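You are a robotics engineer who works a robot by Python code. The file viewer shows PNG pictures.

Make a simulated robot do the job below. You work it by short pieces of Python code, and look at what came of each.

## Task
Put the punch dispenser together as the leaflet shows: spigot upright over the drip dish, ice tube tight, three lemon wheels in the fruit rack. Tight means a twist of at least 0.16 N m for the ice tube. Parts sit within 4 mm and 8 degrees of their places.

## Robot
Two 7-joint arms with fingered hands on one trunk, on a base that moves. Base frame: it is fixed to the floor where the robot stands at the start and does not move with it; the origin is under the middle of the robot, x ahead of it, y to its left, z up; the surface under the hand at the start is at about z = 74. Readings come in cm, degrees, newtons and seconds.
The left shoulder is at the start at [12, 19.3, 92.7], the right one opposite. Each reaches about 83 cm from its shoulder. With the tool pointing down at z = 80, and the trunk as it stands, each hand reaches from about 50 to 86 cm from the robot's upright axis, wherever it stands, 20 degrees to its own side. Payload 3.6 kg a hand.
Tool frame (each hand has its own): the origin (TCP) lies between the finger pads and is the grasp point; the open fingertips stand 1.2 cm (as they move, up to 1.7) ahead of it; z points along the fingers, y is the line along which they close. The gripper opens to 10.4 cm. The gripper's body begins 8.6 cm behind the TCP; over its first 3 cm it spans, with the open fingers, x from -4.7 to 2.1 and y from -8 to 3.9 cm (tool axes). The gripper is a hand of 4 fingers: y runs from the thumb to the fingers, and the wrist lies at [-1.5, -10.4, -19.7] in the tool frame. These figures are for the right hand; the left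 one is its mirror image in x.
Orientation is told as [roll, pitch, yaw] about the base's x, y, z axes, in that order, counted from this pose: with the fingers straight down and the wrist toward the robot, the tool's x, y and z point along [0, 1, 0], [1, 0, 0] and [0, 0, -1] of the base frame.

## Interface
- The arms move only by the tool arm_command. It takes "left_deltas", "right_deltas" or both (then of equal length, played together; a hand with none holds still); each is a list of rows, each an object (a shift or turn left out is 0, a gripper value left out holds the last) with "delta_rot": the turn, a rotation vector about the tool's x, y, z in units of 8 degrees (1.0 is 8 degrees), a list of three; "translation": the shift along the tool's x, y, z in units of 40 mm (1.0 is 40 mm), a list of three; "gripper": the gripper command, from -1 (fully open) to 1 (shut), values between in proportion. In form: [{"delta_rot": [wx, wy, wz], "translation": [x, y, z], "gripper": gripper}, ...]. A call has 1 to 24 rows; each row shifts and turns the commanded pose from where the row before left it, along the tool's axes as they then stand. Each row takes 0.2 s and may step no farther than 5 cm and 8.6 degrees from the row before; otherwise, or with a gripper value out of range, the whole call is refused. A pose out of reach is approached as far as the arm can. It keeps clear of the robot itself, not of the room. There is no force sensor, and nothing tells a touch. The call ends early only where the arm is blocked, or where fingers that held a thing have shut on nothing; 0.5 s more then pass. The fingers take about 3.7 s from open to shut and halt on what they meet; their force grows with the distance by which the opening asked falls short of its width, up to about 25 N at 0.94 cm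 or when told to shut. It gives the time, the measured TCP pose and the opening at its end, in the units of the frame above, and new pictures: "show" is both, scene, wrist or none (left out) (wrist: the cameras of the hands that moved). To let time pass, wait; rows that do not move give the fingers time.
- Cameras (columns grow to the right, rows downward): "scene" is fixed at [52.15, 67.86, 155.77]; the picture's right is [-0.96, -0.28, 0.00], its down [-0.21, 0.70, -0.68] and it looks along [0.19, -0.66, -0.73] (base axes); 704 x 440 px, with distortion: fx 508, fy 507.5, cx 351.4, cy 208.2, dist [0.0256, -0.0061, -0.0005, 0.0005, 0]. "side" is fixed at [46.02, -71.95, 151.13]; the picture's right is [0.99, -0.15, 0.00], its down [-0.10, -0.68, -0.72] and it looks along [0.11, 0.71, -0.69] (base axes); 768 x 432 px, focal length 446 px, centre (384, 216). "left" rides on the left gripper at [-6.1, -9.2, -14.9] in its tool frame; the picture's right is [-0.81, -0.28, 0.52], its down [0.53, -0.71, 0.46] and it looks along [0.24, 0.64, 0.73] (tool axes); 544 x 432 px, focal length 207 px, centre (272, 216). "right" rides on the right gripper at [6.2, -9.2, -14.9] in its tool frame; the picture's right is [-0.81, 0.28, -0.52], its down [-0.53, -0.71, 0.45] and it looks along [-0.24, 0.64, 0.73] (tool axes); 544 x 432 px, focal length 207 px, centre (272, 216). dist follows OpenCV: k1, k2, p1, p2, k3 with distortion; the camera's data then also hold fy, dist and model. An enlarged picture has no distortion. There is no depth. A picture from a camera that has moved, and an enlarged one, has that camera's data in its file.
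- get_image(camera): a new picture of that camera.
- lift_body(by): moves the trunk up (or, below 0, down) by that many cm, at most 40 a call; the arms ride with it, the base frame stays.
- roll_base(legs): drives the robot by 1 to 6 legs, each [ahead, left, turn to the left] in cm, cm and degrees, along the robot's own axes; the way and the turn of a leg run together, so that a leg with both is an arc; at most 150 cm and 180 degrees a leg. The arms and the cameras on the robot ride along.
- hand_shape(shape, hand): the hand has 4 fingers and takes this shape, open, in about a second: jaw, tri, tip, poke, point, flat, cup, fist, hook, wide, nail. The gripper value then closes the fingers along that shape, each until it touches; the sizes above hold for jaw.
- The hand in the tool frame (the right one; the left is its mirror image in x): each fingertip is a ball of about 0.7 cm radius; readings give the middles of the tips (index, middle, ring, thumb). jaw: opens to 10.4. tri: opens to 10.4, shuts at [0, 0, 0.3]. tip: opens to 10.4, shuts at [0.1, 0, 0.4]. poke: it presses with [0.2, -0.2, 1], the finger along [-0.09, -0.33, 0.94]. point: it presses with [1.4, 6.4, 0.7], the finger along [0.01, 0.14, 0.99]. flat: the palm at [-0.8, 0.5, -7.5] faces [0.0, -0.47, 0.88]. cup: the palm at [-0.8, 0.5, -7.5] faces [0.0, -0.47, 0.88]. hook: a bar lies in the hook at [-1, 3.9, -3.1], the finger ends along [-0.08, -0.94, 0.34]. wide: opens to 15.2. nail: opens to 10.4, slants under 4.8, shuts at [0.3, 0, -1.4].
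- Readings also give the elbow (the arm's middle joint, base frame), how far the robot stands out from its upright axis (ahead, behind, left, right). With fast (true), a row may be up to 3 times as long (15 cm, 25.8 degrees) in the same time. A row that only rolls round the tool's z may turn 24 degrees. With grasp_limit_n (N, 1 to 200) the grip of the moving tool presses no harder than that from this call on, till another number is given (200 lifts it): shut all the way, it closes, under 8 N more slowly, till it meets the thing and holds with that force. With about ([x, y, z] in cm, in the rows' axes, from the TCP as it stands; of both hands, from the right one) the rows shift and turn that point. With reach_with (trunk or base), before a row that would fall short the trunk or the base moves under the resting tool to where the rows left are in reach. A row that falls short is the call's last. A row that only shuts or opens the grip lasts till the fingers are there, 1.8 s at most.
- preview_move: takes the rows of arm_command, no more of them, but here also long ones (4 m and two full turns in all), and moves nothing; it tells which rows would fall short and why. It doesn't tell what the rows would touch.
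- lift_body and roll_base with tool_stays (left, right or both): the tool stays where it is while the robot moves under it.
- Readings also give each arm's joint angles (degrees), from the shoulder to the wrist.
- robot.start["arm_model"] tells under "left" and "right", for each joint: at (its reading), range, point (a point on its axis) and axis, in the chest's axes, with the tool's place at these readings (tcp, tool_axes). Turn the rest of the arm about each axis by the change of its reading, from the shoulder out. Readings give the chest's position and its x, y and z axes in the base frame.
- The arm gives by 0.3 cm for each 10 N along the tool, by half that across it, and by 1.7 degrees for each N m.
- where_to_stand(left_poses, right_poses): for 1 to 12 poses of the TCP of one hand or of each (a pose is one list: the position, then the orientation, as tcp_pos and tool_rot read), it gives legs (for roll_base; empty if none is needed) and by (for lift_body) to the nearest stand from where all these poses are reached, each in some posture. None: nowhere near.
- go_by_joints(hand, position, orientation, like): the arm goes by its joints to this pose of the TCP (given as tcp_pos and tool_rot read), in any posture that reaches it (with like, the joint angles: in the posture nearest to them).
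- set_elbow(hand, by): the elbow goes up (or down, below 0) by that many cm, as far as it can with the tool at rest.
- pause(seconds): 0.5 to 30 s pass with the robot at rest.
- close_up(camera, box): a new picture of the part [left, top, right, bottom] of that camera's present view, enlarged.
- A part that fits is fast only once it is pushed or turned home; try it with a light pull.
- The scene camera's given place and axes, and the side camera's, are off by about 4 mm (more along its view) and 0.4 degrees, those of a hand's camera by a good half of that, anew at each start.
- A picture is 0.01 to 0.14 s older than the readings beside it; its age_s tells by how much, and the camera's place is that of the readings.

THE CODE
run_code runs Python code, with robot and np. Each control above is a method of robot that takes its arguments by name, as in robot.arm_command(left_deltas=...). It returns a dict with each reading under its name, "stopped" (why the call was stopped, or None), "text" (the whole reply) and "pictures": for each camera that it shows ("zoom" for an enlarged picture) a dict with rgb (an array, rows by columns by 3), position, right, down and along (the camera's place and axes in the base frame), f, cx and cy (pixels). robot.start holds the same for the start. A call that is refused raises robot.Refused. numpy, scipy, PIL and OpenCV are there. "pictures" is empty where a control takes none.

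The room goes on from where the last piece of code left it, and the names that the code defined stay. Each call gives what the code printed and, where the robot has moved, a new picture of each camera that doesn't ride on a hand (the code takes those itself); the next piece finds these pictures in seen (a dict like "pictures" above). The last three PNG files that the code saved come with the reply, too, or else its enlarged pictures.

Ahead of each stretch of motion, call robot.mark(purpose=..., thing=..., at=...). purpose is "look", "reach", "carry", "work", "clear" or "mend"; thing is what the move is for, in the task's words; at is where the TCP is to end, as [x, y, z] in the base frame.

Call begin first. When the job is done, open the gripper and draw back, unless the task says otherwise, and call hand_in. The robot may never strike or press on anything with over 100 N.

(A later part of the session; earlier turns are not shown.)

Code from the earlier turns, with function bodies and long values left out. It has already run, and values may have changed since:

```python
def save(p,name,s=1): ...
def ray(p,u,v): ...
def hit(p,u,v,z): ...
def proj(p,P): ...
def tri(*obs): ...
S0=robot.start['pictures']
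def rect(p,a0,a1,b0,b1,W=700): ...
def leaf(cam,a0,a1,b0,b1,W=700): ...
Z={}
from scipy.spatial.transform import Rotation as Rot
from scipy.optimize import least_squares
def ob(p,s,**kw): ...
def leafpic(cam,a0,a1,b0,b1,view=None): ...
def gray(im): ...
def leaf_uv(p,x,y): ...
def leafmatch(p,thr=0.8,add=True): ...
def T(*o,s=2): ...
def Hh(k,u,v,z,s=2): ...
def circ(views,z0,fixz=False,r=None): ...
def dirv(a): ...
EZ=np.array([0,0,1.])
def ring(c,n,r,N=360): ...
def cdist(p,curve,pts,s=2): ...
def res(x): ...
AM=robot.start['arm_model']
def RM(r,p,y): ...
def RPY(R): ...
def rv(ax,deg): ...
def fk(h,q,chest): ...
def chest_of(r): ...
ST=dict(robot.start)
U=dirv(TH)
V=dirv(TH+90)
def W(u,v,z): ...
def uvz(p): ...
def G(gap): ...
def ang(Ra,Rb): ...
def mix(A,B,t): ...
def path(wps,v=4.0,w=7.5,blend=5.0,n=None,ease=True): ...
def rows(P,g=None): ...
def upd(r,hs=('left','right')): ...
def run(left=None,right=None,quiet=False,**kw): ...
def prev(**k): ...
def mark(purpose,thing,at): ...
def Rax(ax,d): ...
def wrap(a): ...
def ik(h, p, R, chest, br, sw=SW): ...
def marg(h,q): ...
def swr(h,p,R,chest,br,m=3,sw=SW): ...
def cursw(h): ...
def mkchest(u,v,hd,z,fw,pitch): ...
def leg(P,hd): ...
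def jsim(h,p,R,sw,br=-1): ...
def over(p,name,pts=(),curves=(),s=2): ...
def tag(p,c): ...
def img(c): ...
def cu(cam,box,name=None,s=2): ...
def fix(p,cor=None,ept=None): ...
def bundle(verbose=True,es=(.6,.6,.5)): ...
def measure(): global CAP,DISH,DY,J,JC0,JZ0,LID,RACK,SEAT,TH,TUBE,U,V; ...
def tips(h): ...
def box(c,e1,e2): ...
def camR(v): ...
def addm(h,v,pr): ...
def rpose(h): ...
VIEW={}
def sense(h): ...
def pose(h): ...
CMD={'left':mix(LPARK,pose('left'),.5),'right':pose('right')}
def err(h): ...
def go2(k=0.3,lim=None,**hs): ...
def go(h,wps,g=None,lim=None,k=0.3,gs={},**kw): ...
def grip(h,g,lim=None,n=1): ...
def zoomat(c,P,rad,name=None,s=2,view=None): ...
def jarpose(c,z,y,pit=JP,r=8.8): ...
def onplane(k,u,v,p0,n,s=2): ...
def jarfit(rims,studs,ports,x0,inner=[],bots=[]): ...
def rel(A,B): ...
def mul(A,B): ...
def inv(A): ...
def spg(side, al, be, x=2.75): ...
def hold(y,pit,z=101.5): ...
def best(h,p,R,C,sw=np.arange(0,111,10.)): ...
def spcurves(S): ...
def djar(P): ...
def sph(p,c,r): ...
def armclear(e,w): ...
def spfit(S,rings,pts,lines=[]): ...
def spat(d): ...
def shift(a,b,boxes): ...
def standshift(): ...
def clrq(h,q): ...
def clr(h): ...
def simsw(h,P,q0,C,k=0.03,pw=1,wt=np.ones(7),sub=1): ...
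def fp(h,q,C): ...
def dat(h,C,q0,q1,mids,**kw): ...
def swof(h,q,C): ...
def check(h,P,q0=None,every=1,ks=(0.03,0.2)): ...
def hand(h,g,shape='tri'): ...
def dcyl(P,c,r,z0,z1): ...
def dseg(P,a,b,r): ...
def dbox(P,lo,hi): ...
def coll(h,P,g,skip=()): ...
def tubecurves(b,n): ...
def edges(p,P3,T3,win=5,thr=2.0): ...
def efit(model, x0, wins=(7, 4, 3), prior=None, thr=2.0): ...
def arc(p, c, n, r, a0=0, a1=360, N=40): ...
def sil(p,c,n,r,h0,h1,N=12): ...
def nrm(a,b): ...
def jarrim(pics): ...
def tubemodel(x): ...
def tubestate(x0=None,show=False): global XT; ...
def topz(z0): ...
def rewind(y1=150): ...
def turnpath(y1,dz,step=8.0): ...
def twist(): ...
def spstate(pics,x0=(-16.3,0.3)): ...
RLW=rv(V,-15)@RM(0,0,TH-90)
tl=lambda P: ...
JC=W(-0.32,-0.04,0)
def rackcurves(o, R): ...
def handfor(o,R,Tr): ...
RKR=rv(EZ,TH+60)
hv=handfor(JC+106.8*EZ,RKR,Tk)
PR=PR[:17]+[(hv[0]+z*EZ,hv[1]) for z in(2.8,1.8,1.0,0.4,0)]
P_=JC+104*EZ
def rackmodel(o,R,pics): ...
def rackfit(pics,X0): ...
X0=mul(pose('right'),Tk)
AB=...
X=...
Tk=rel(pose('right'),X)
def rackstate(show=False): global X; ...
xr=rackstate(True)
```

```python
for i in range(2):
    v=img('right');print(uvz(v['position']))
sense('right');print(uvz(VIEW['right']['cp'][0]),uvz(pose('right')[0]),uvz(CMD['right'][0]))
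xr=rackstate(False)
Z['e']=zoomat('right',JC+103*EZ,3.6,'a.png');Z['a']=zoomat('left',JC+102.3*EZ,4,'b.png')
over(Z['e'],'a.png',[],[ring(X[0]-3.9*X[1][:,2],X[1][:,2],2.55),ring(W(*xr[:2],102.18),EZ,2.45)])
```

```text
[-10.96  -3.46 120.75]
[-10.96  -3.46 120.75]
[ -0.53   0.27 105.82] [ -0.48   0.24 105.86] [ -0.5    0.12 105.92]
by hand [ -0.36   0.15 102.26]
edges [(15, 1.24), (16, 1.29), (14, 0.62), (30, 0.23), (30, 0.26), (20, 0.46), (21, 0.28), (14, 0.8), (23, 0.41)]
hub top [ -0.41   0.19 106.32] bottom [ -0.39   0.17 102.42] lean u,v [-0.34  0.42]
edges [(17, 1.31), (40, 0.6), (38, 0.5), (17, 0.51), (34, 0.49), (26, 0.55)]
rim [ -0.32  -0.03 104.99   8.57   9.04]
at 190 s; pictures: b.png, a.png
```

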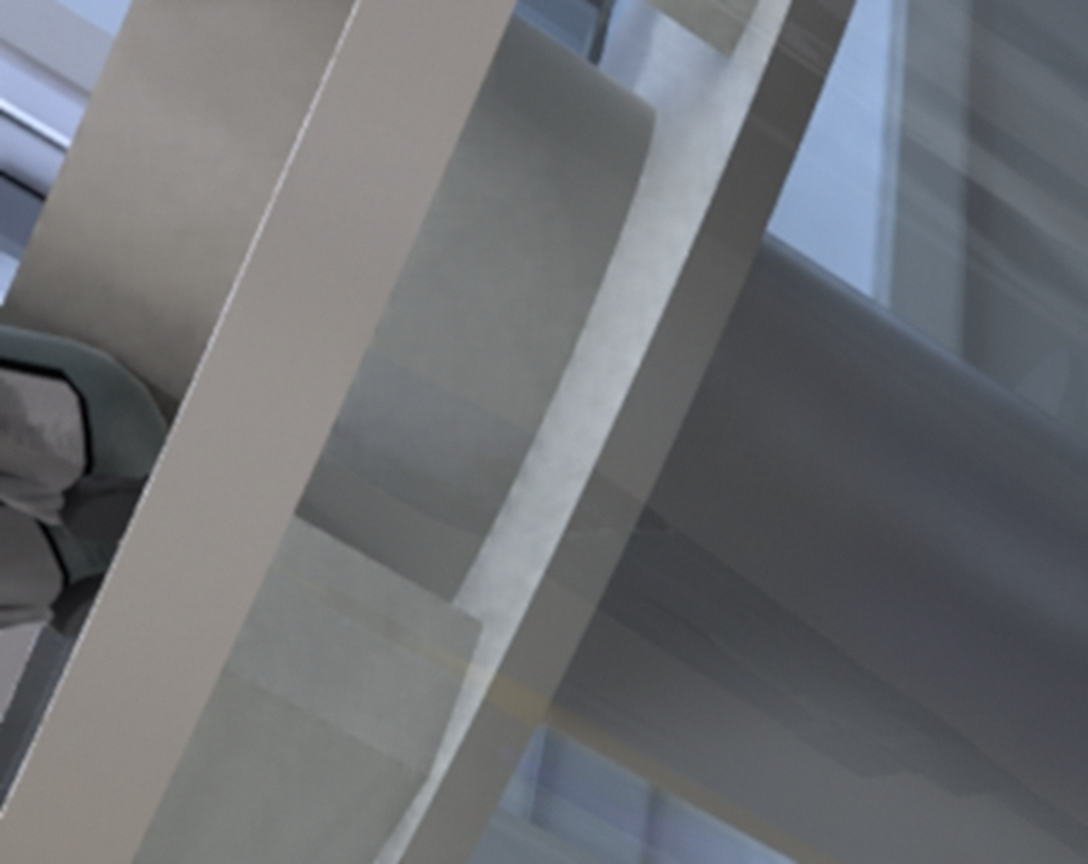

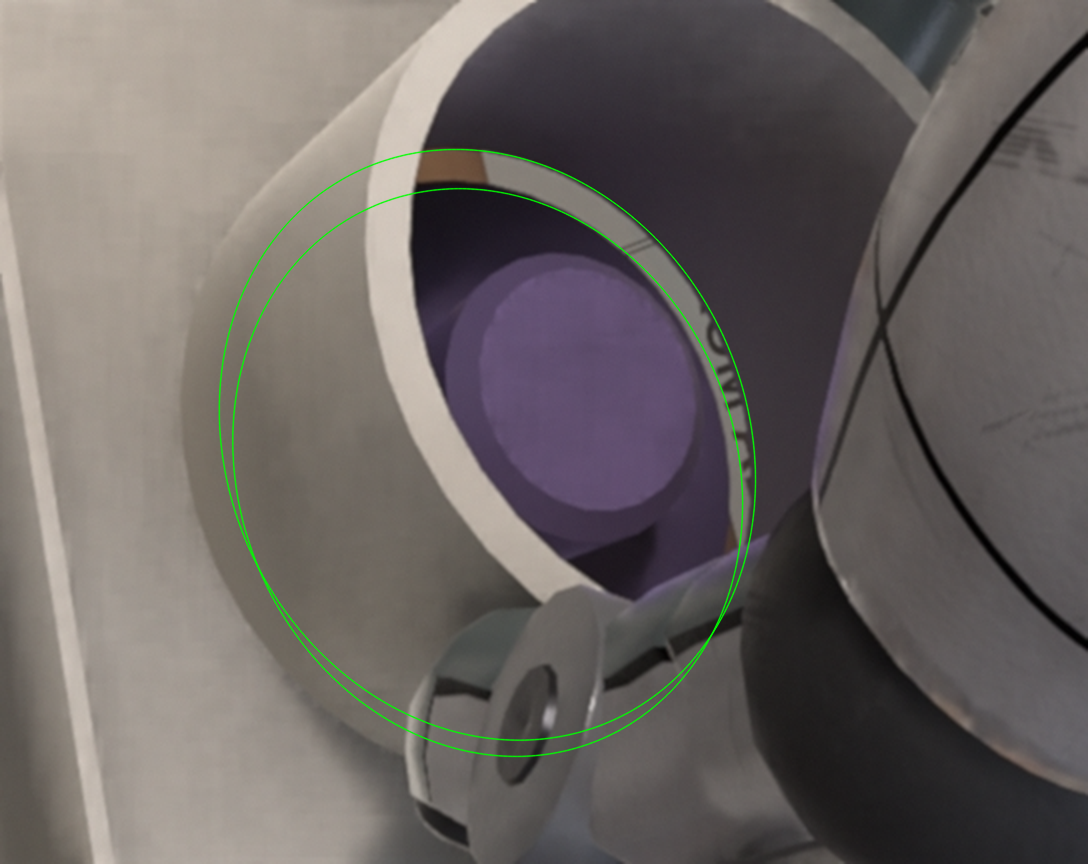

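```python
for zb in(102.3,102.42):
    a=circ([('e',2,[(422,150),(485,152),(560,178),(640,230),(700,305),(738,385),(752,470),(750,535)])],zb,True,2.55)
    a2=circ([('e',2,[(537,0),(470,48),(432,120),(411,230),(425,340),(470,445),(530,520),(600,590),(780,2),(850,55),(915,120)])],zb+3.9,True,2.55)
    print(zb,uvz(a[0][:3]),a[1],uvz(a2[0][:3]),a2[1])
b=circ([('e',2,[(417,184),(488,184),(560,207),(630,255),(680,320),(715,400),(731,480),(727,545)])],102.18,True,2.45)
c=circ([('e',2,[(480,370),(500,300),(570,268),(645,300),(693,390),(680,475),(615,510),(530,470)])],104.0,True)
print(uvz(b[0][:3]),b[1],uvz(c[0][:3]),c)
print('cd');Xc=rackfit([(Z[k],AB[k]) for k in 'cd'],X);xr=jarrim([Z[k] for k in 'cd'])
```

```text
102.3 [ -0.34   0.18 102.3 ] 0.022 [ -0.47   0.21 106.2 ] 0.019
102.42 [ -0.43   0.14 102.42] 0.018 [ -0.55   0.16 106.32] 0.02
[ -0.42   0.06 102.18] 0.012 [ -0.42   0.07 104.  ] (array([ 68.73,   6.36, 104.  ,   0.99]), 0.026)
cd
edges [(30, 0.27), (30, 0.02), (20, 0.31), (21, 0.23), (13, 0.34), (23, 0.49)]
hub top [ -0.41   0.2  106.32] bottom [ -0.39   0.18 102.42] lean u,v [-0.22  0.34]
edges [(40, 0.48), (39, 0.49), (35, 0.3), (26, 0.33)]
rim [ -0.31  -0.04 104.98   8.56   9.04]
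at 190 s; pictures: none, as the robot has not moved
```

```python
p0,R0_=CMD['right']
d=0.08*U-0.1*V
go2(right=dict(P=[(p0,R0_)]+[(p0+d-z*EZ,R0_) for z in(0.02,0.08,0.2,0.4,0.65)]),k=0.3)
xr=rackstate(False)
Z['e']=zoomat('right',JC+103*EZ,3.6,'a.png');print(ST['right_fingertips'])
```

```text
["right joints allow a turn about the tool's z of: [130.0, -200.0]"]
right [ 68.77   6.28 105.33] uvz [ -0.36   0.01 105.33] [ 0.08 -0.04 34.64] gap 4.93 err [ 0.06 -0.03  0.05] [ 0.01  0.1  -0.08] 
  q [103.0, 54.7, -84.0, 126.2, 67.7, -61.4, 35.1] elb [-11.16 -37.56 123.5 ] rows 5 t 191.0
by hand [ -0.24  -0.08 101.73]
edges [(30, 0.76), (30, 0.51), (28, 0.77), (30, 0.3), (30, 0.3), (22, 0.78), (19, 0.52), (26, 0.84), (25, 0.44)]
hub top [ -0.25  -0.05 105.7 ] bottom [ -0.21  -0.09 101.8 ] lean u,v [-0.57  0.64]
edges [(30, 0.97), (40, 0.51), (38, 0.73), (30, 1.01), (33, 0.49), (25, 0.5)]
rim [ -0.29  -0.06 104.97   8.54   9.04]
[[0.96, 3.1, 0.36], [-0.85, 3.04, 0.39], [-2.54, -0.38, -6.52], [0.01, -3.4, 0.24]]
at 191 s; pictures: scene, side, a.png
```

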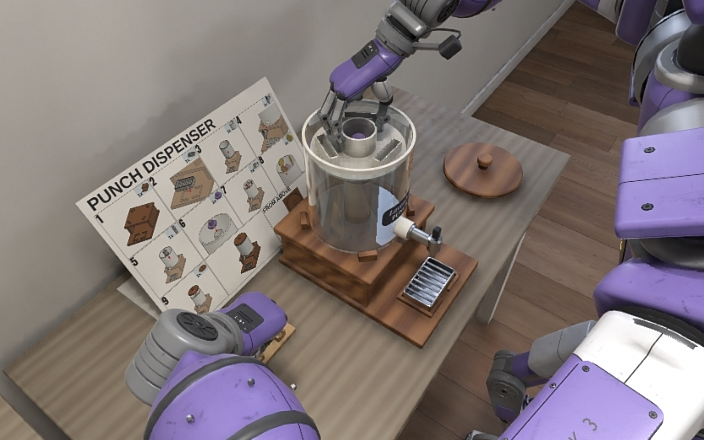

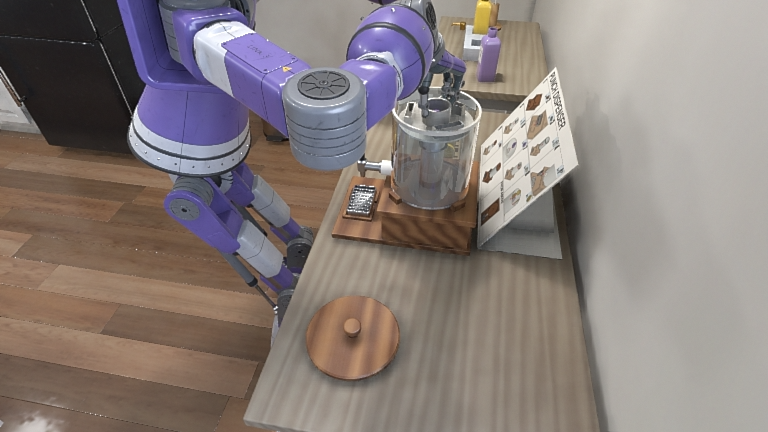

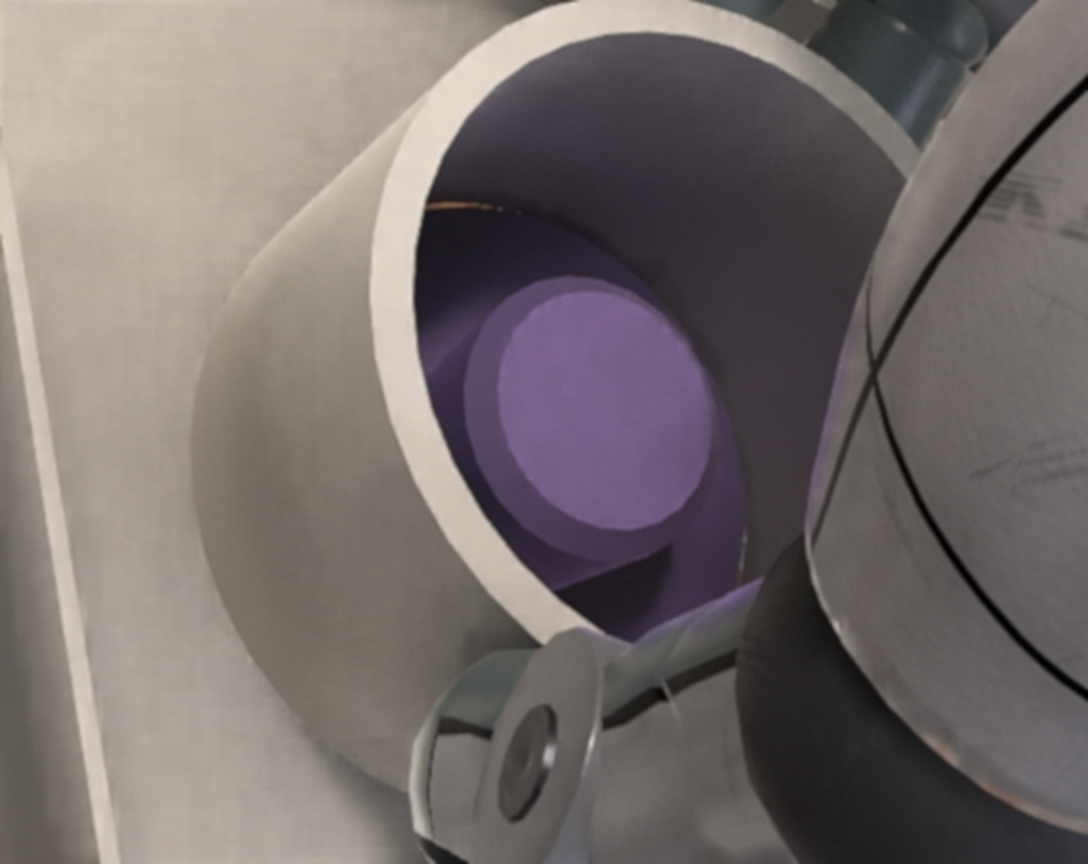

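```python
p0,R0_=CMD['right']
go('right',[(np.r_[(p0-0.03*U)[:2],99.8],R0_)],n=10,k=0.0)
print(ST['right_fingertips'])
Z['a']=zoomat('left',JC+98*EZ,8,'a.png');Z['c']=zoomat('scene',JC+100*EZ,8,'c.png');Z['b']=zoomat('right',JC+99*EZ,10);Z['d']=zoomat('side',JC+100*EZ,8)
over(Z['b'],'b.png',[],rackcurves(JC+100.2*EZ,RKR));xr=jarrim([Z['c'],Z['d']])
```

```text
["right joints allow a turn about the tool's z of: [130.0, -200.0]"]
right [ 68.82   6.31 100.04] uvz [ -0.32   0.05 100.04] [ 0.02 -0.16 34.68] gap 4.94 err [ 0.12 -0.01  0.24] [ 0.02 -0.06 -0.03] 
  q [95.8, 54.4, -86.6, 125.0, 58.8, -56.8, 36.1] elb [-12.05 -37.53 121.05] rows 10 t 193.4
[[0.96, 3.1, 0.36], [-0.85, 3.04, 0.39], [-2.54, -0.38, -6.52], [0.01, -3.4, 0.24]]
edges [(40, 0.3), (29, 0.52), (19, 0.46), (16, 0.5)]
rim [ -0.31  -0.04 104.98   8.55   9.04]
at 193 s; pictures: scene, side, a.png, c.png, b.png
```

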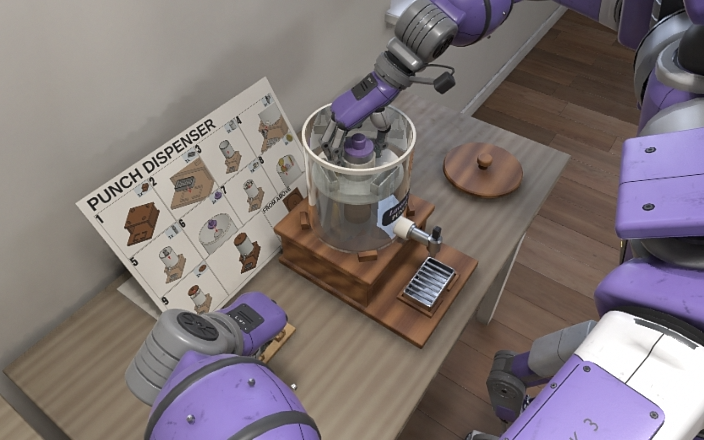

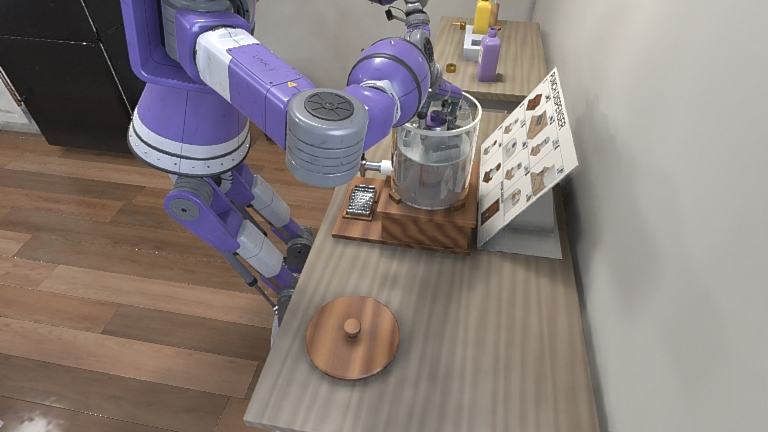

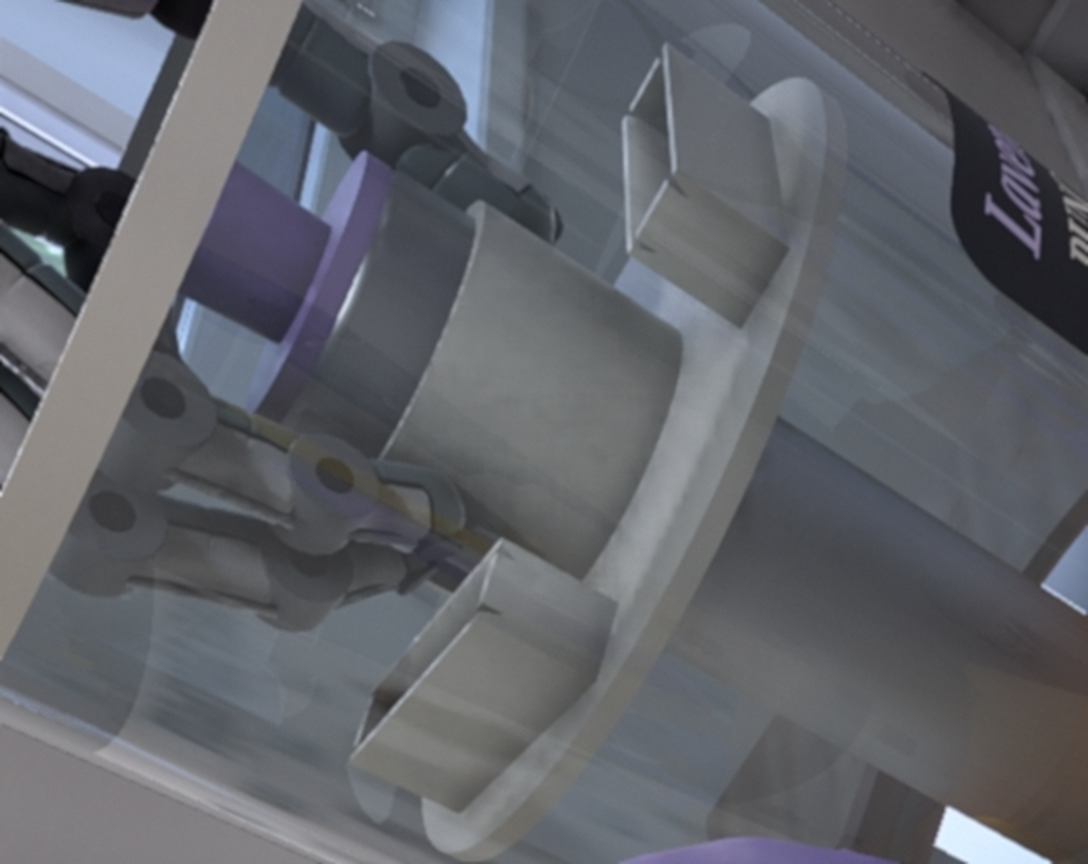

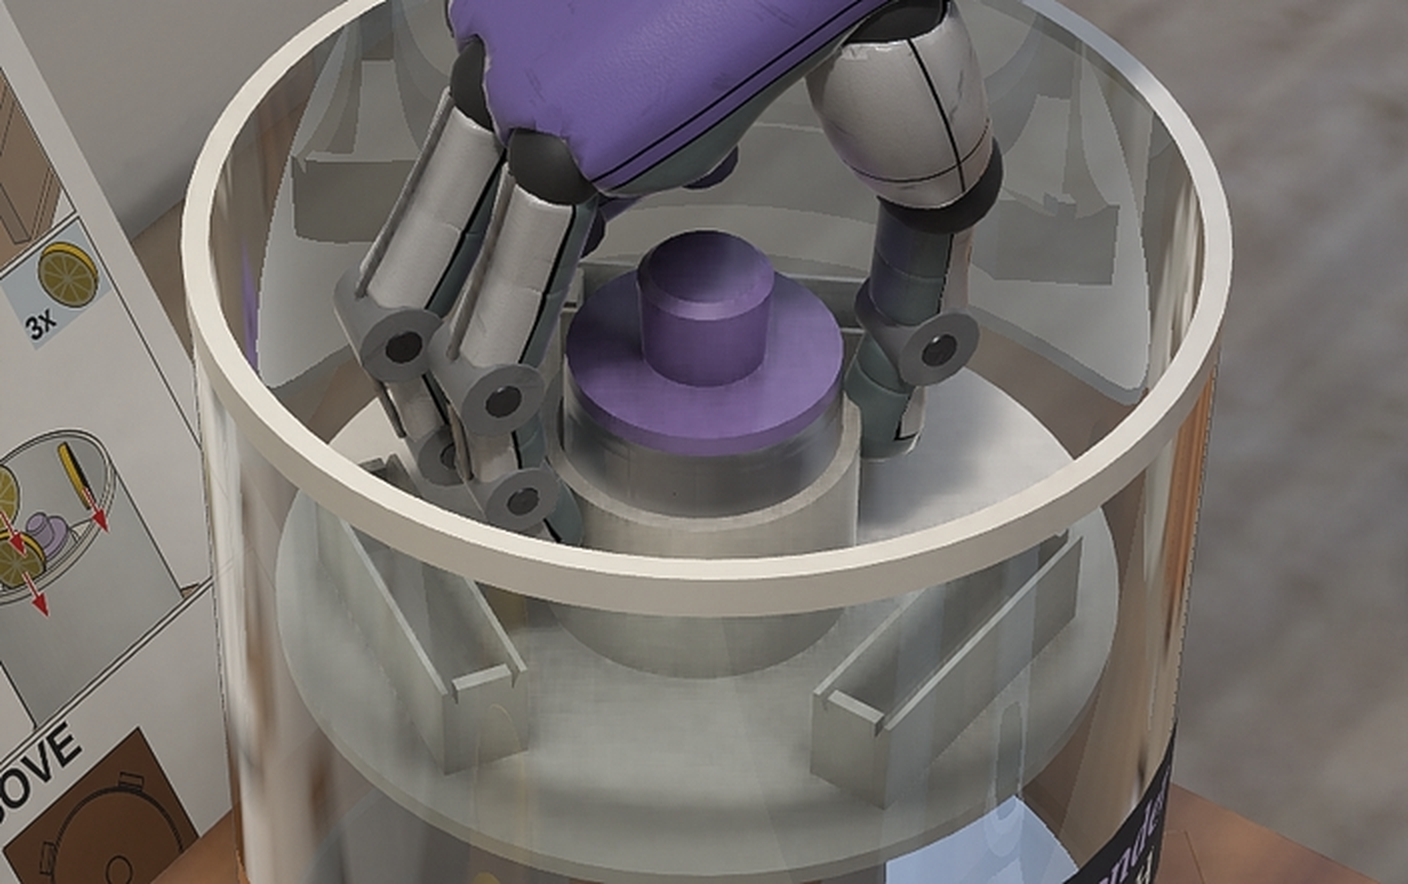

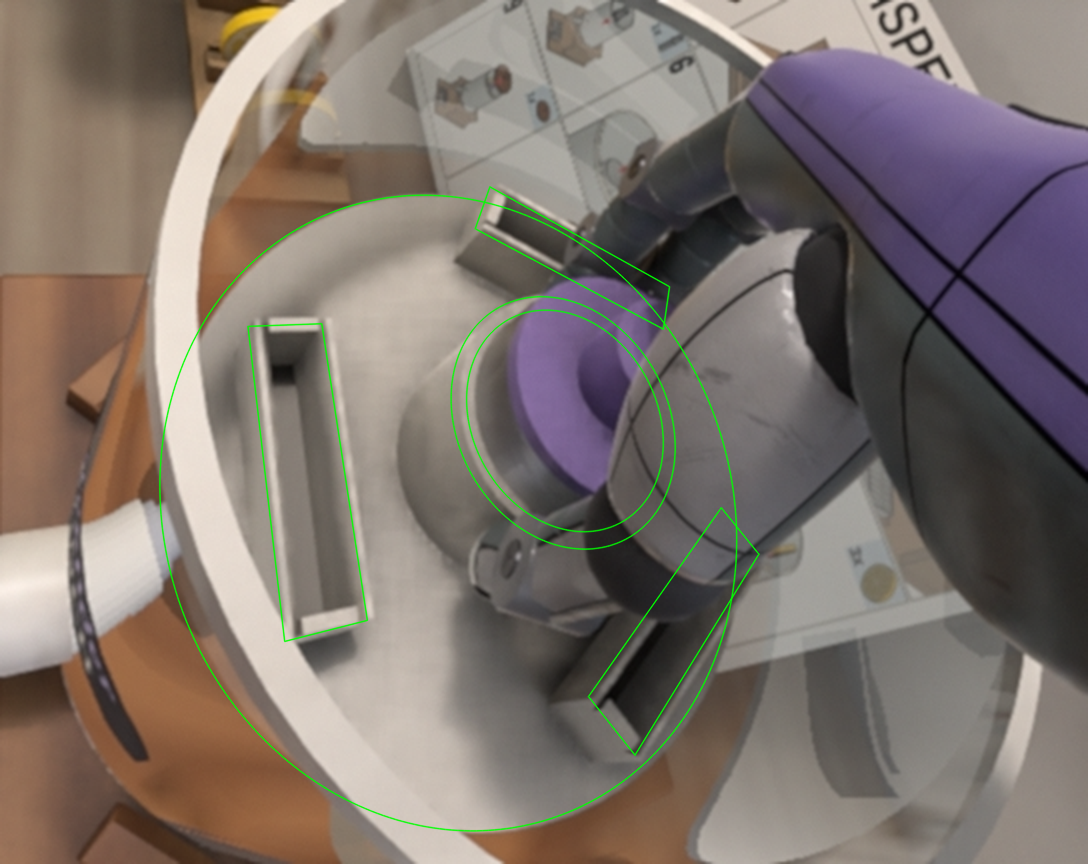

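```python
Z['l_lem']=zoomat('left',W(2.2,29.4,77.5),9,'a.png');save(Z['sc_lem'],'b.png',2);save(Z['r_tube'],'c.png',2)
print(uvz(fix(Z['r_tube'])['position']),uvz(fix(Z['l_lem'])['position']))
```

```text
[-15.22 -23.74 124.65] [-17.01  42.95 105.77]
at 193 s; pictures: a.png, b.png, c.png
```

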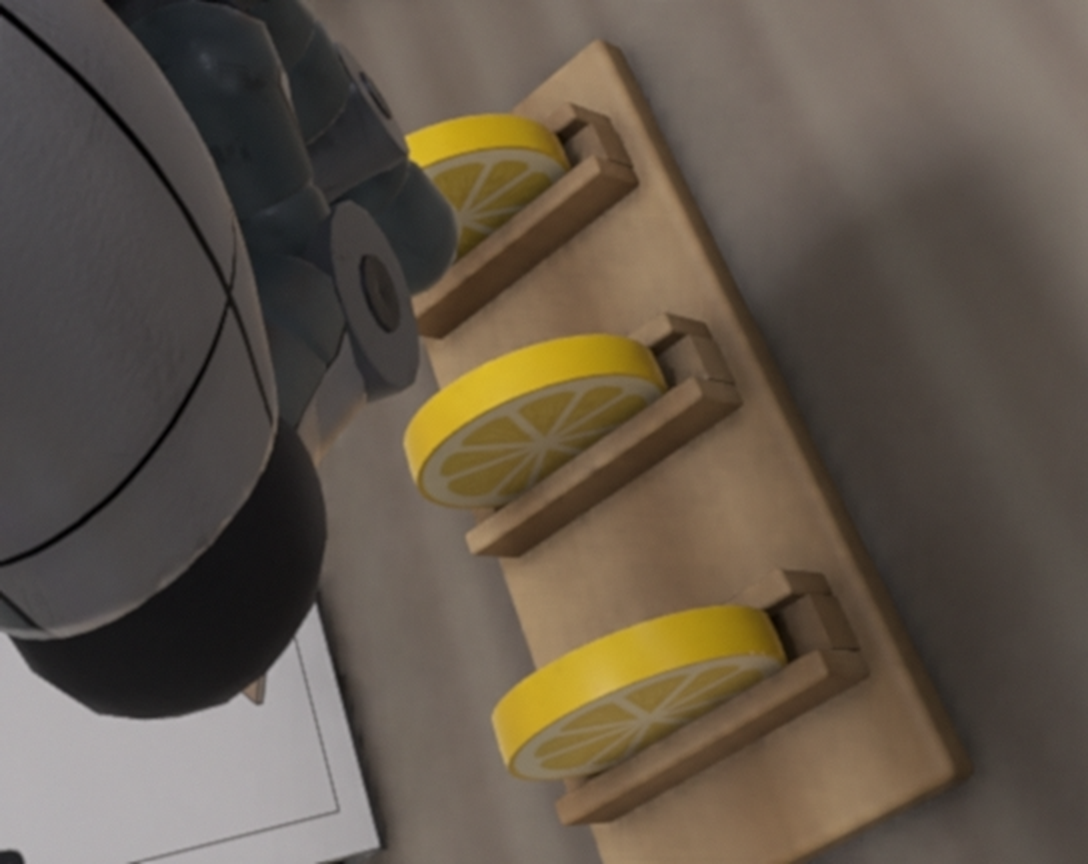

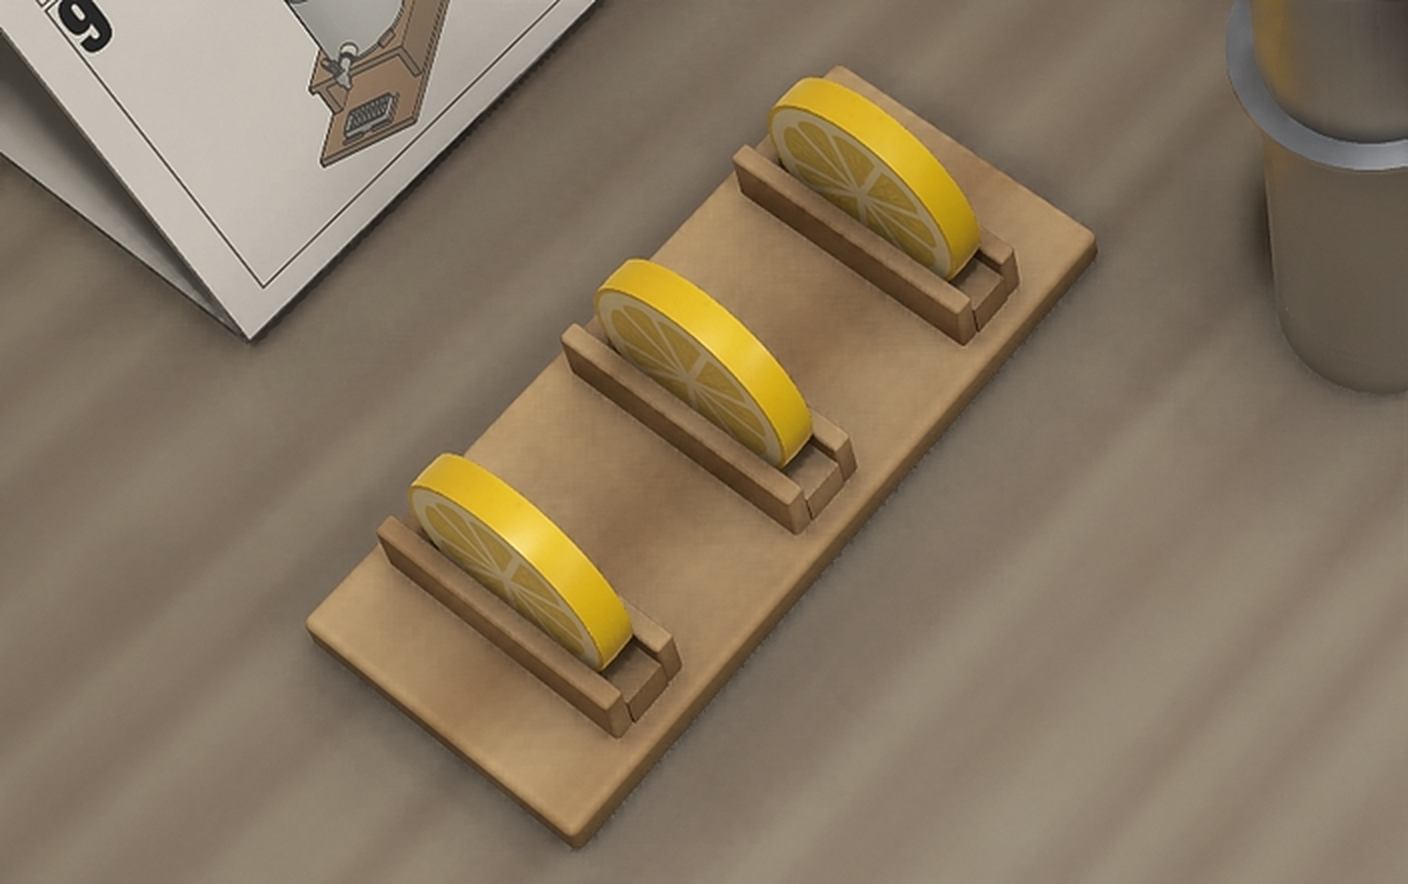

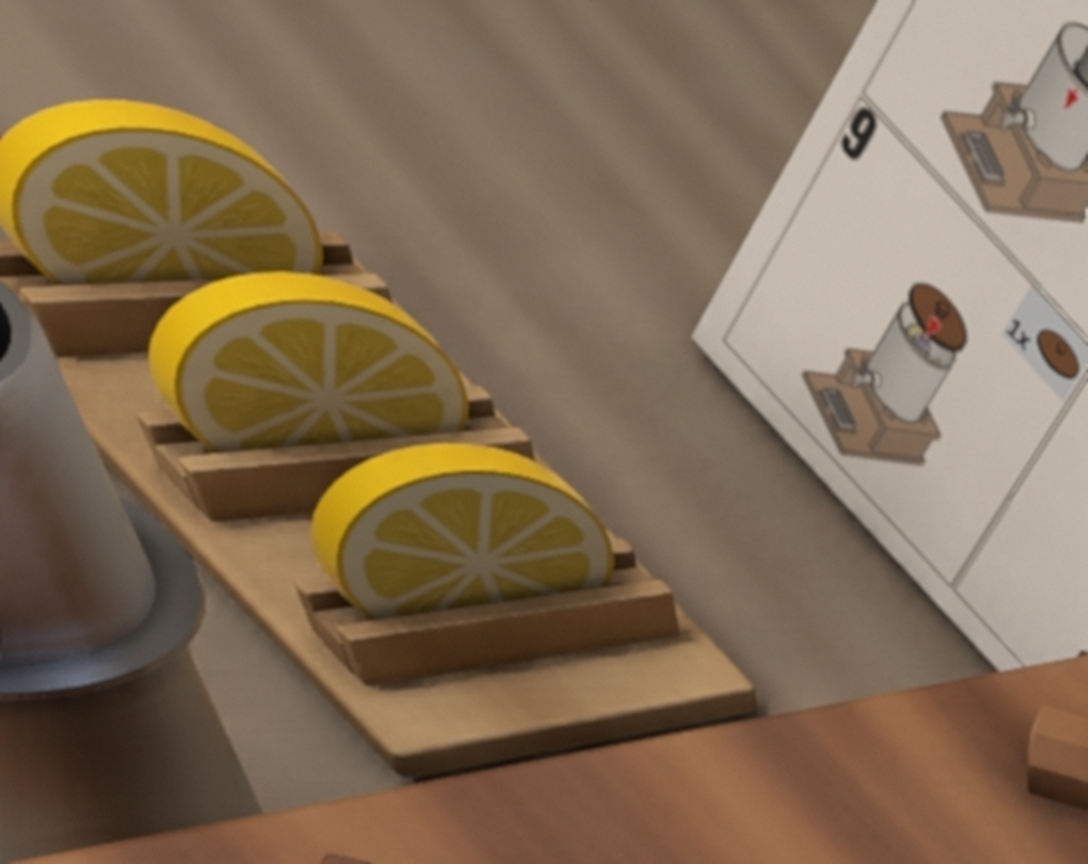

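```python
cen={'l_lem':(1,[(462,221),(543,441),(645,718)]),'sc_lem':(1,[(862,196),(689,384),(506,584)]),'r_tube':(-1,[(482,563),(329,397),(174,231)])}
edg=[('l_lem',1,1,[(415,475),(440,443),(490,410),(560,383),(620,374),(663,390),(440,503)]),('l_lem',1,-1,[(406,430),(440,390),(500,357),(590,334),(635,340)]),
('l_lem',2,1,[(509,762),(540,730),(600,697),(680,665),(750,652),(785,660),(540,779)]),('l_lem',2,-1,[(496,708),(540,668),(620,630),(715,605),(755,608)]),
('sc_lem',0,1,[(769,128),(792,105),(850,130),(905,183),(943,240),(948,275)]),('sc_lem',0,-1,[(815,77),(870,100),(930,152),(975,215)]),
('sc_lem',1,1,[(594,308),(615,288),(675,317),(735,372),(777,430),(783,462)]),('sc_lem',1,-1,[(640,259),(700,287),(760,340),(806,402)]),
('sc_lem',2,1,[(409,500),(425,483),(490,518),(555,577),(598,638),(603,666)]),('sc_lem',2,-1,[(452,453),(515,487),(580,543),(627,607)]),
('r_tube',0,-1,[(338,562),(370,505),(430,477),(490,473),(560,494),(605,540),(612,575)]),('r_tube',0,1,[(312,525),(350,472),(440,443),(500,448)]),
('r_tube',1,-1,[(175,385),(205,332),(260,305),(320,302),(400,327),(455,378),(466,420)]),('r_tube',1,1,[(150,350),(185,297),(275,271),(340,281)]),
('r_tube',2,-1,[(13,210),(45,155),(100,131),(170,132),(250,163),(305,215),(321,260)]),('r_tube',2,1,[(20,122),(110,99),(180,109)])]
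def lemn(x): n=V+np.radians(x[0])*U+np.radians(x[1])*EZ;return n/np.linalg.norm(n)
def res(x):
    r=[];rad,th=x[9:11];n=lemn(x[11:13])
    for k,(s,P) in cen.items():
        for i,uv in enumerate(P): r+=list(proj(fix(Z[k]),W(*x[3*i:3*i+3])+s*th/2*n)[0]*2+(x[13:15] if k=='l_lem' else x[15:17] if k=='r_tube' else 0)-uv)
    for k,i,s,P in edg: r+=list(cdist(Z[k],ring(W(*x[3*i:3*i+3])+s*th/2*n,n,rad,1440),np.array(P)-(x[13:15] if k=='l_lem' else x[15:17] if k=='r_tube' else 0)))
    return np.r_[r,x[13:]*.2]
s=least_squares(res,[2.2,24,77.6,2.2,29.4,77.6,2.2,34.8,77.6,2.75,.9,0,0,0,0,0,0],loss='soft_l1',f_scale=2,diff_step=1e-4,x_scale=[1]*13+[30]*4)
print(s.x,np.abs(s.fun).mean())
LEM=[W(*s.x[3*i:3*i+3]) for i in range(3)];LR,LT=s.x[9:11]
```

```text
[ 2.17 23.77 77.72  2.16 29.26 77.75  2.14 34.75 77.74  2.71  0.88 -0.05  0.38  5.3  -1.22 -0.73  9.06] 1.408635854182504
at 193 s; pictures: none, as the robot has not moved
```

```python
mark('clear','fruit rack',W(-12,-26,106))
grip('right',G(6.7));print(ST['right_fingertips'])
mark('reach','lemon wheel',LEM[0]+2.3*EZ)
upd(robot.hand_shape(shape='tip',hand='left'),[]);sense('left');sense('right');print(ST['left_fingertips'],ST['left_finger_gap'],err('left'),err('right'))
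p0,R0_=CMD['right']
RWAIT=(W(-12,-26,106),RM(0,0,20))
PR=path([CMD['right'],(np.r_[p0[:2],109],R0_),(W(-7,-15,109),RM(0,0,26)),RWAIT],blend=[2.5,5])
check('right',PR,every=3);print(coll('right',PR,6.7))
def lemgrasp(i,R,rp=1.95): return LEM[i]-(rp+0.33)*R[:,2],R
gp,_=lemgrasp(0,RLW)
PL=path([CMD['left'],(gp-8*RLW[:,2]+1*V,RLW),(gp-4*RLW[:,2],RLW)],n=10)
check('left',PL,every=3);print(coll('left',PL,10.4))
```

```text
["right joints allow a turn about the tool's z of: [130.0, -200.0]"]
gap 6.67 [[0.86, 3.94, 0.39], [-0.9, 4.06, 0.41], [-2.47, -0.71, -5.54], [0.03, -4.2, 0.32]] err [ 0.12 -0.07  0.07] [-0.03 -0.04 -0.11] t 194.9
[[0.86, 3.94, 0.39], [-0.9, 4.06, 0.41], [-2.47, -0.71, -5.54], [0.03, -4.2, 0.32]]
[[0.04, 5.66, 0.31], [0.86, -0.42, -4.66], [2.47, -0.7, -5.52], [0.01, -5.4, 0.31]] 9.51 (array([-0.01, -0.05,  0.11]), array([ 0.11, -0.1 ,  0.17])) (array([ 0.12, -0.07,  0.07]), array([-0.03, -0.05, -0.11]))
[ -0.4   0.  101.4] sw [87, 86] clr [11.6, 11.6] q [ 96.  55. -83. 126.  61. -59.  35.] m 18.0
[ -2.   -3.6 109. ] sw [85, 82] clr [19.7, 19.7] q [100.  62. -73. 132.  74. -68.  33.] m 12.0
out of reach [ -6.36 -13.51 108.86]
{'jar': (2.5, 0, 12), 'pipe': (12.8, 0, 0), 'body': (14.4, 0, 0), 'port': (10.9, 0, 0), 'stand': (13.6, 0, 10), 'table': (24.6, 0, 10), 'leaf': (20.6, 0, 10)}
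[-6.6 33.3 92.6] sw [91, 90] clr [32.6, 32.6] q [ 77.  67. -73.  96. 114. -59. -93.] m 48.0
[-3.5 29.1 90.2] sw [89, 84] clr [27.6, 27.5] q [ 72.  58. -68.  93. 106. -59. -87.] m 51.0
[-0.6 25.  87.1] sw [86, 78] clr [22.8, 22.7] q [ 69.  48. -66.  87.  99. -58. -85.] m 57.0
[ 0.5 23.8 83.8] sw [84, 74] clr [21.2, 21.2] q [ 65.  43. -63.  81.  96. -58. -87.] m 57.0
{'jar': (7.9, 10, 11), 'pipe': (19.1, 10, 7), 'body': (21.5, 10, 7), 'port': (17.4, 10, 7), 'stand': (5.6, 10, 11), 'table': (8.5, 10, 5), 'leaf': (14.1, 10, 10)}
at 196 s; pictures: scene, side
```

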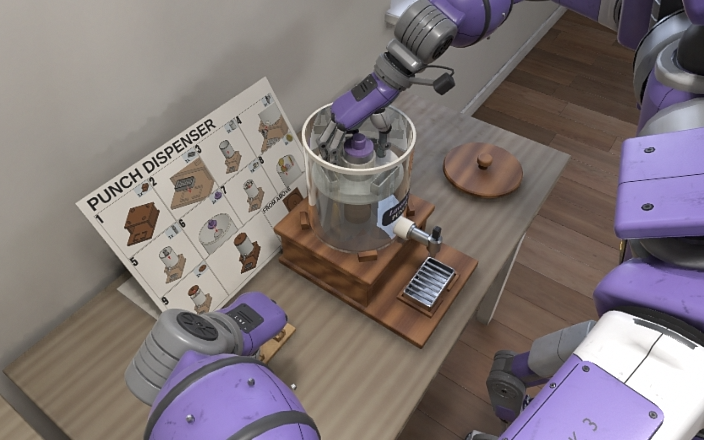

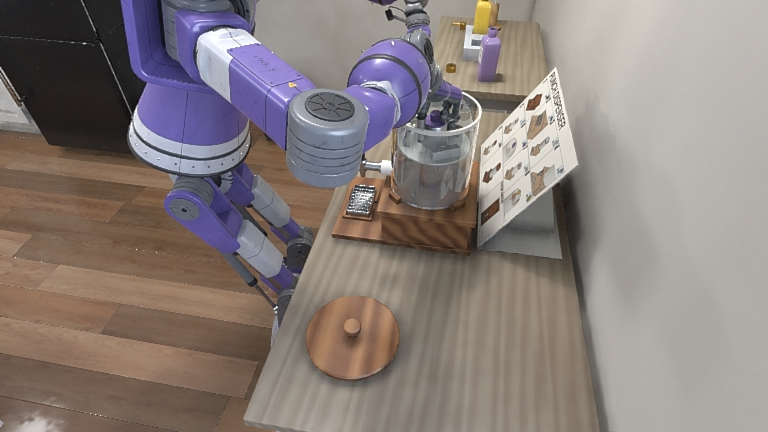

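```python
print('shoulder',uvz(fk('right',ST['right_joint angles'],chest_of(ST))[2][1]),uvz(fk('left',ST['left_joint angles'],chest_of(ST))[2][1]))
RWAIT=(W(-7,-32,97),RM(0,0,30))
PR=path([CMD['right'],(np.r_[p0[:2],109],R0_),(W(-0.5,-20,108.5),RM(0,0,33)),RWAIT],blend=[2.5,6])
q=check('right',PR,every=2);print(coll('right',PR,6.7))
_,_,PJ,_=fk('right',q,chest_of(ST))
print('side px: elbow, wrist, tcp, jar',proj(S0['side'],[PJ[3],PJ[5],RWAIT[0]+8*EZ,W(-9,0,100),W(9,0,100)]))
prev(right=PR[1:],left=PL[1:])
```

```text
shoulder [-36.46 -18.6  125.41] [-44.7   19.03 125.41]
[ -0.4   0.  101.5] sw [87, 86] clr [11.7, 11.7] q [ 96.  55. -83. 126.  61. -59.  35.] m 18.0
[ -0.4  -0.7 108.4] sw [85, 82] clr [18.4, 18.0] q [101.  55. -75. 127.  72. -67.  32.] m 17.0
[ -0.5  -8.  108.8] sw [85, 82] clr [20.7, 20.6] q [ 98.  69. -70. 129.  80. -64.  21.] m 15.0
[ -0.5 -15.4 108.6] sw [86, 85] clr [24.2, 24.2] q [ 92.  83. -66. 128.  89. -60.   6.] m 16.0
[ -1.8 -22.2 106.1] sw [60, 60] clr [26.5, 26.5] q [ 15.  65.  21. 127.  84. -81.  -8.] m 17.0
[ -4.5 -27.3 101.5] sw [54, 58] clr [28.3, 28.4] q [ -5.  56.  38. 127.  83. -81. -21.] m 17.0
[ -6.6 -31.2  97.7] sw [54, 60] clr [30.6, 30.7] q [-15.  50.  45. 124.  83. -78. -32.] m 20.0
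[ -7. -32.  97.] sw [54, 61] clr [31.1, 31.3] q [-17.  49.  46. 123.  84. -77. -34.] m 21.0
{'jar': (2.5, 0, 12), 'pipe': (12.8, 0, 0), 'body': (14.4, 0, 0), 'port': (10.9, 0, 0), 'stand': (13.6, 0, 10), 'table': (21.8, 14, 10), 'leaf': (20.6, 0, 10)}
side px: elbow, wrist, tcp, jar [[115.82 219.11]
 [314.2  177.92]
 [375.37 206.21]
 [394.99 122.35]
 [480.71 130.58]]
every row is in reach
left fingertips at the last pose, as now bent (base frame): [[75.4, 23.1, 83.4], [76.9, 29.0, 88.5], [78.3, 28.8, 89.7], [79.1, 34.0, 83.5]]
right fingertips at the last pose, as now bent (base frame): [[55.2, -19.1, 96.6], [56.1, -20.7, 96.6], [52.9, -24.4, 102.5], [48.6, -24.0, 96.7]]
at 198 s; pictures: scene, side
```

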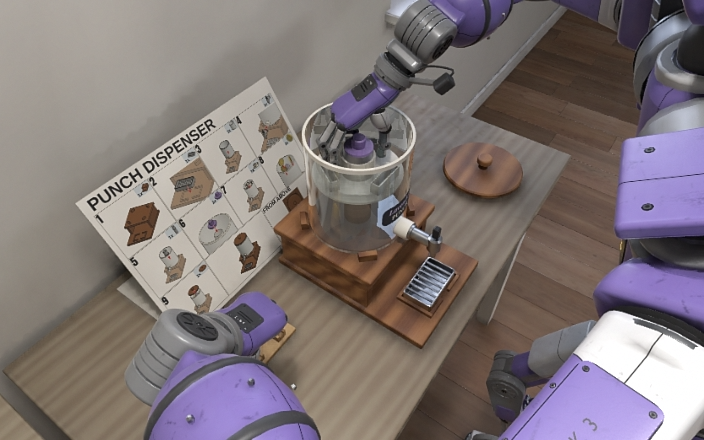

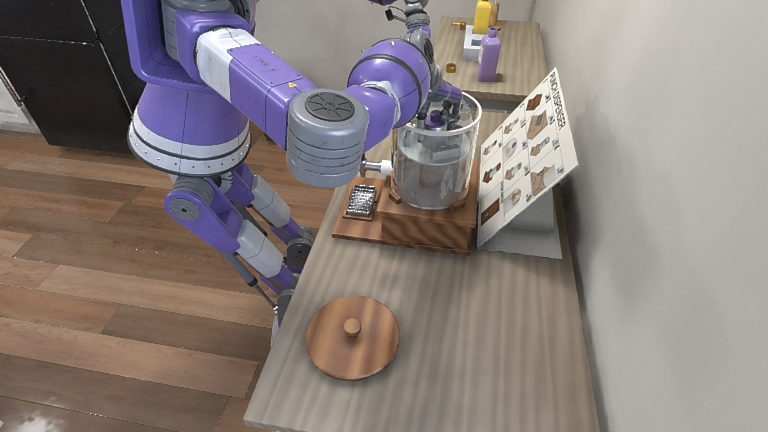

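```python
for (u_,v_,z_,y_) in((-5,-27,99,0),(-6,-29,96,0),(-6,-29,96,-15),(-4,-28,97,10),(-8,-32,93,-10),(-7,-26,98,-5)):
    RW=(W(u_,v_,z_),RM(0,0,y_))
    P=path([CMD['right'],(np.r_[p0[:2],108.6],R0_),(W(0,-18.5,108),RM(0,0,y_+10)),RW],blend=[2.5,5])
    o=simsw('right',P,ST['right_joint angles'],chest_of(ST),0.03,3)
    if o[-1] is None: print(u_,v_,z_,y_,'unreach');continue
    Q=np.array([x[1] for x in o]);_,_,PJ,_=fk('right',Q[-1],chest_of(ST))
    print(u_,v_,z_,y_,'maxq2',Q[:,1].max().round(),'maxq4',Q[:,3].max().round(),'maxstep',abs(np.diff(Q,axis=0)).max().round(),Q[-1].round(),'px',proj(S0['side'],[PJ[5],RW[0]+9*EZ]).round().tolist(),coll('right',P,6.7)['jar'])
```

```text
-5 -27 99 0 maxq2 84.0 maxq4 139.0 maxstep 86.0 [-10.  50.  35. 139.  56. -79.  14.] px [[320.0, 123.0], [394.0, 172.0]] (2.3, 6, 5)
-6 -29 96 0 maxq2 84.0 maxq4 138.0 maxstep 85.0 [-16.  45.  37. 137.  55. -73.   7.] px [[311.0, 149.0], [385.0, 194.0]] (2.2, 6, 5)
-6 -29 96 -15 unreach
-4 -28 97 10 maxq2 87.0 maxq4 133.0 maxstep 92.0 [ -9.  48.  34. 132.  63. -76.  -3.] px [[331.0, 148.0], [399.0, 187.0]] (2.2, 5, 10)
-8 -32 93 -10 maxq2 83.0 maxq4 141.0 maxstep 82.0 [-25.  40.  39. 136.  48. -67.  12.] px [[292.0, 170.0], [369.0, 219.0]] (2.2, 5, 10)
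-7 -26 98 -5 unreach
at 198 s; pictures: none, as the robot has not moved
```

```python
for (u_,v_,z_,y_) in((-8,-32,91,20),(-6,-28,92,10),(-6,-26,92,0),(-4,-27,93,0),(-6,-25,93,20),(-2,-27,93,20)):
    RW=(W(u_,v_,z_),RM(0,0,y_))
    P=path([CMD['right'],(np.r_[p0[:2],108.8],R0_),(W(1,-19,108),RM(0,0,y_+3)),RW],blend=[2.5,5])
    o=simsw('right',P,ST['right_joint angles'],chest_of(ST),0.03,3)
    if o[-1] is None: print(u_,v_,z_,y_,'unreach');continue
    Q=np.array([x[1] for x in o]);_,_,PJ,_=fk('right',Q[-1],chest_of(ST))
    print(u_,v_,z_,y_,'maxq2',Q[:,1].max().round(),'maxq4',Q[:,3].max().round(),'maxstep',abs(np.diff(Q,axis=0)).max().round(),Q[-1].round(),'sw',round(o[-1][0]),'px',proj(S0['side'],[PJ[5],RW[0]+9*EZ]).round().tolist(),coll('right',P,6.7)['jar'])
print(AM['right']['range'])
```

```text
-8 -32 91 20 maxq2 89.0 maxq4 131.0 maxstep 94.0 [-18.  39.  40. 124.  71. -71. -31.] sw 59 px [[304.0, 206.0], [370.0, 228.0]] (2.2, 6, 5)
-6 -28 92 10 maxq2 89.0 maxq4 134.0 maxstep 92.0 [-16.  45.  31. 131.  58. -67.  -6.] sw 62 px [[320.0, 176.0], [386.0, 209.0]] (2.2, 6, 5)
-6 -26 92 0 maxq2 89.0 maxq4 138.0 maxstep 78.0 [-21.  53.  25. 136.  45. -61.  20.] sw 72 px [[320.0, 160.0], [388.0, 201.0]] (2.3, 5, 10)
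-4 -27 93 0 maxq2 89.0 maxq4 136.0 maxstep 91.0 [-14.  50.  26. 133.  49. -67.  13.] sw 65 px [[331.0, 160.0], [399.0, 202.0]] (2.3, 5, 10)
-6 -25 93 20 maxq2 84.0 maxq4 133.0 maxstep 81.0 [-16.  52.  28. 132.  64. -63.  -8.] sw 68 px [[331.0, 164.0], [389.0, 192.0]] (2.3, 6, 5)
-2 -27 93 20 maxq2 89.0 maxq4 129.0 maxstep 80.0 [ -7.  55.  24. 122.  68. -64. -13.] sw 66 px [[355.0, 176.0], [411.0, 203.0]] (2.3, 6, 5)
[[-66.0, 170.0], [-23.0, 147.0], [-147.0, 147.0], [2.0, 144.0], [-164.0, 164.0], [-115.0, 115.0], [-172.0, 172.0]]
at 198 s; pictures: none, as the robot has not moved
```

```python
RWAIT=(W(-6,-31,98),RM(0,0,45))
PR=path([CMD['right'],(np.r_[p0[:2],109],R0_),(W(-0.5,-20,108.5),RM(0,0,40)),RWAIT],blend=[2.5,6])
PL=path([CMD['left'],(gp-8*RLW[:,2]+1*V,RLW),(gp-3.5*RLW[:,2],RLW)],n=len(PR)-1)
go2(left=dict(P=PL,g=G(2.6)),right=dict(P=PR,gs={5:G(5.2)}))
print(ST['left_fingertips'])
Z['l1']=zoomat('left',LEM[0]+2*EZ,7,'a.png');Z['rk_r']=zoomat('right',JC+100*EZ,9.5,'b.png');Z['rk_c']=zoomat('scene',JC+100*EZ,7.5,'c.png');Z['rk_d']=zoomat('side',JC+100*EZ,7.5)
```

```text
["left joints allow a turn about the tool's z of: [140.0, -30.0]", "right joints allow a turn about the tool's z of: [30.0, -160.0]"]
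left [77.44 28.49 83.4 ] uvz [ 0.74 23.83 83.4 ] [  15.04    0.11 -108.57] gap 2.66 err [0.08 0.04 0.09] [ 0.09 -0.08  0.12] 
  q [75.4, 44.3, -80.2, 79.4, 106.4, -49.5, -90.2] elb [-28.89  42.55 112.11] rows 13 t 203.2
right [ 53.72 -21.22  98.  ] uvz [ -5.8  -30.86  98.  ] [ 0.12 -0.29 44.8 ] gap 5.14 err [ 0.24  0.07 -0.  ] [ 0.29 -0.12 -0.2 ] 
  q [96.1, 105.7, -95.5, 117.7, 116.1, -46.5, -55.1] elb [-35.27 -50.06 126.66] rows 13 t 203.2
[[-0.03, 1.89, 0.38], [0.86, -0.42, -4.66], [2.47, -0.7, -5.52], [0.04, -2.16, 0.32]]
at 203 s; pictures: scene, side, a.png, b.png, c.png
```

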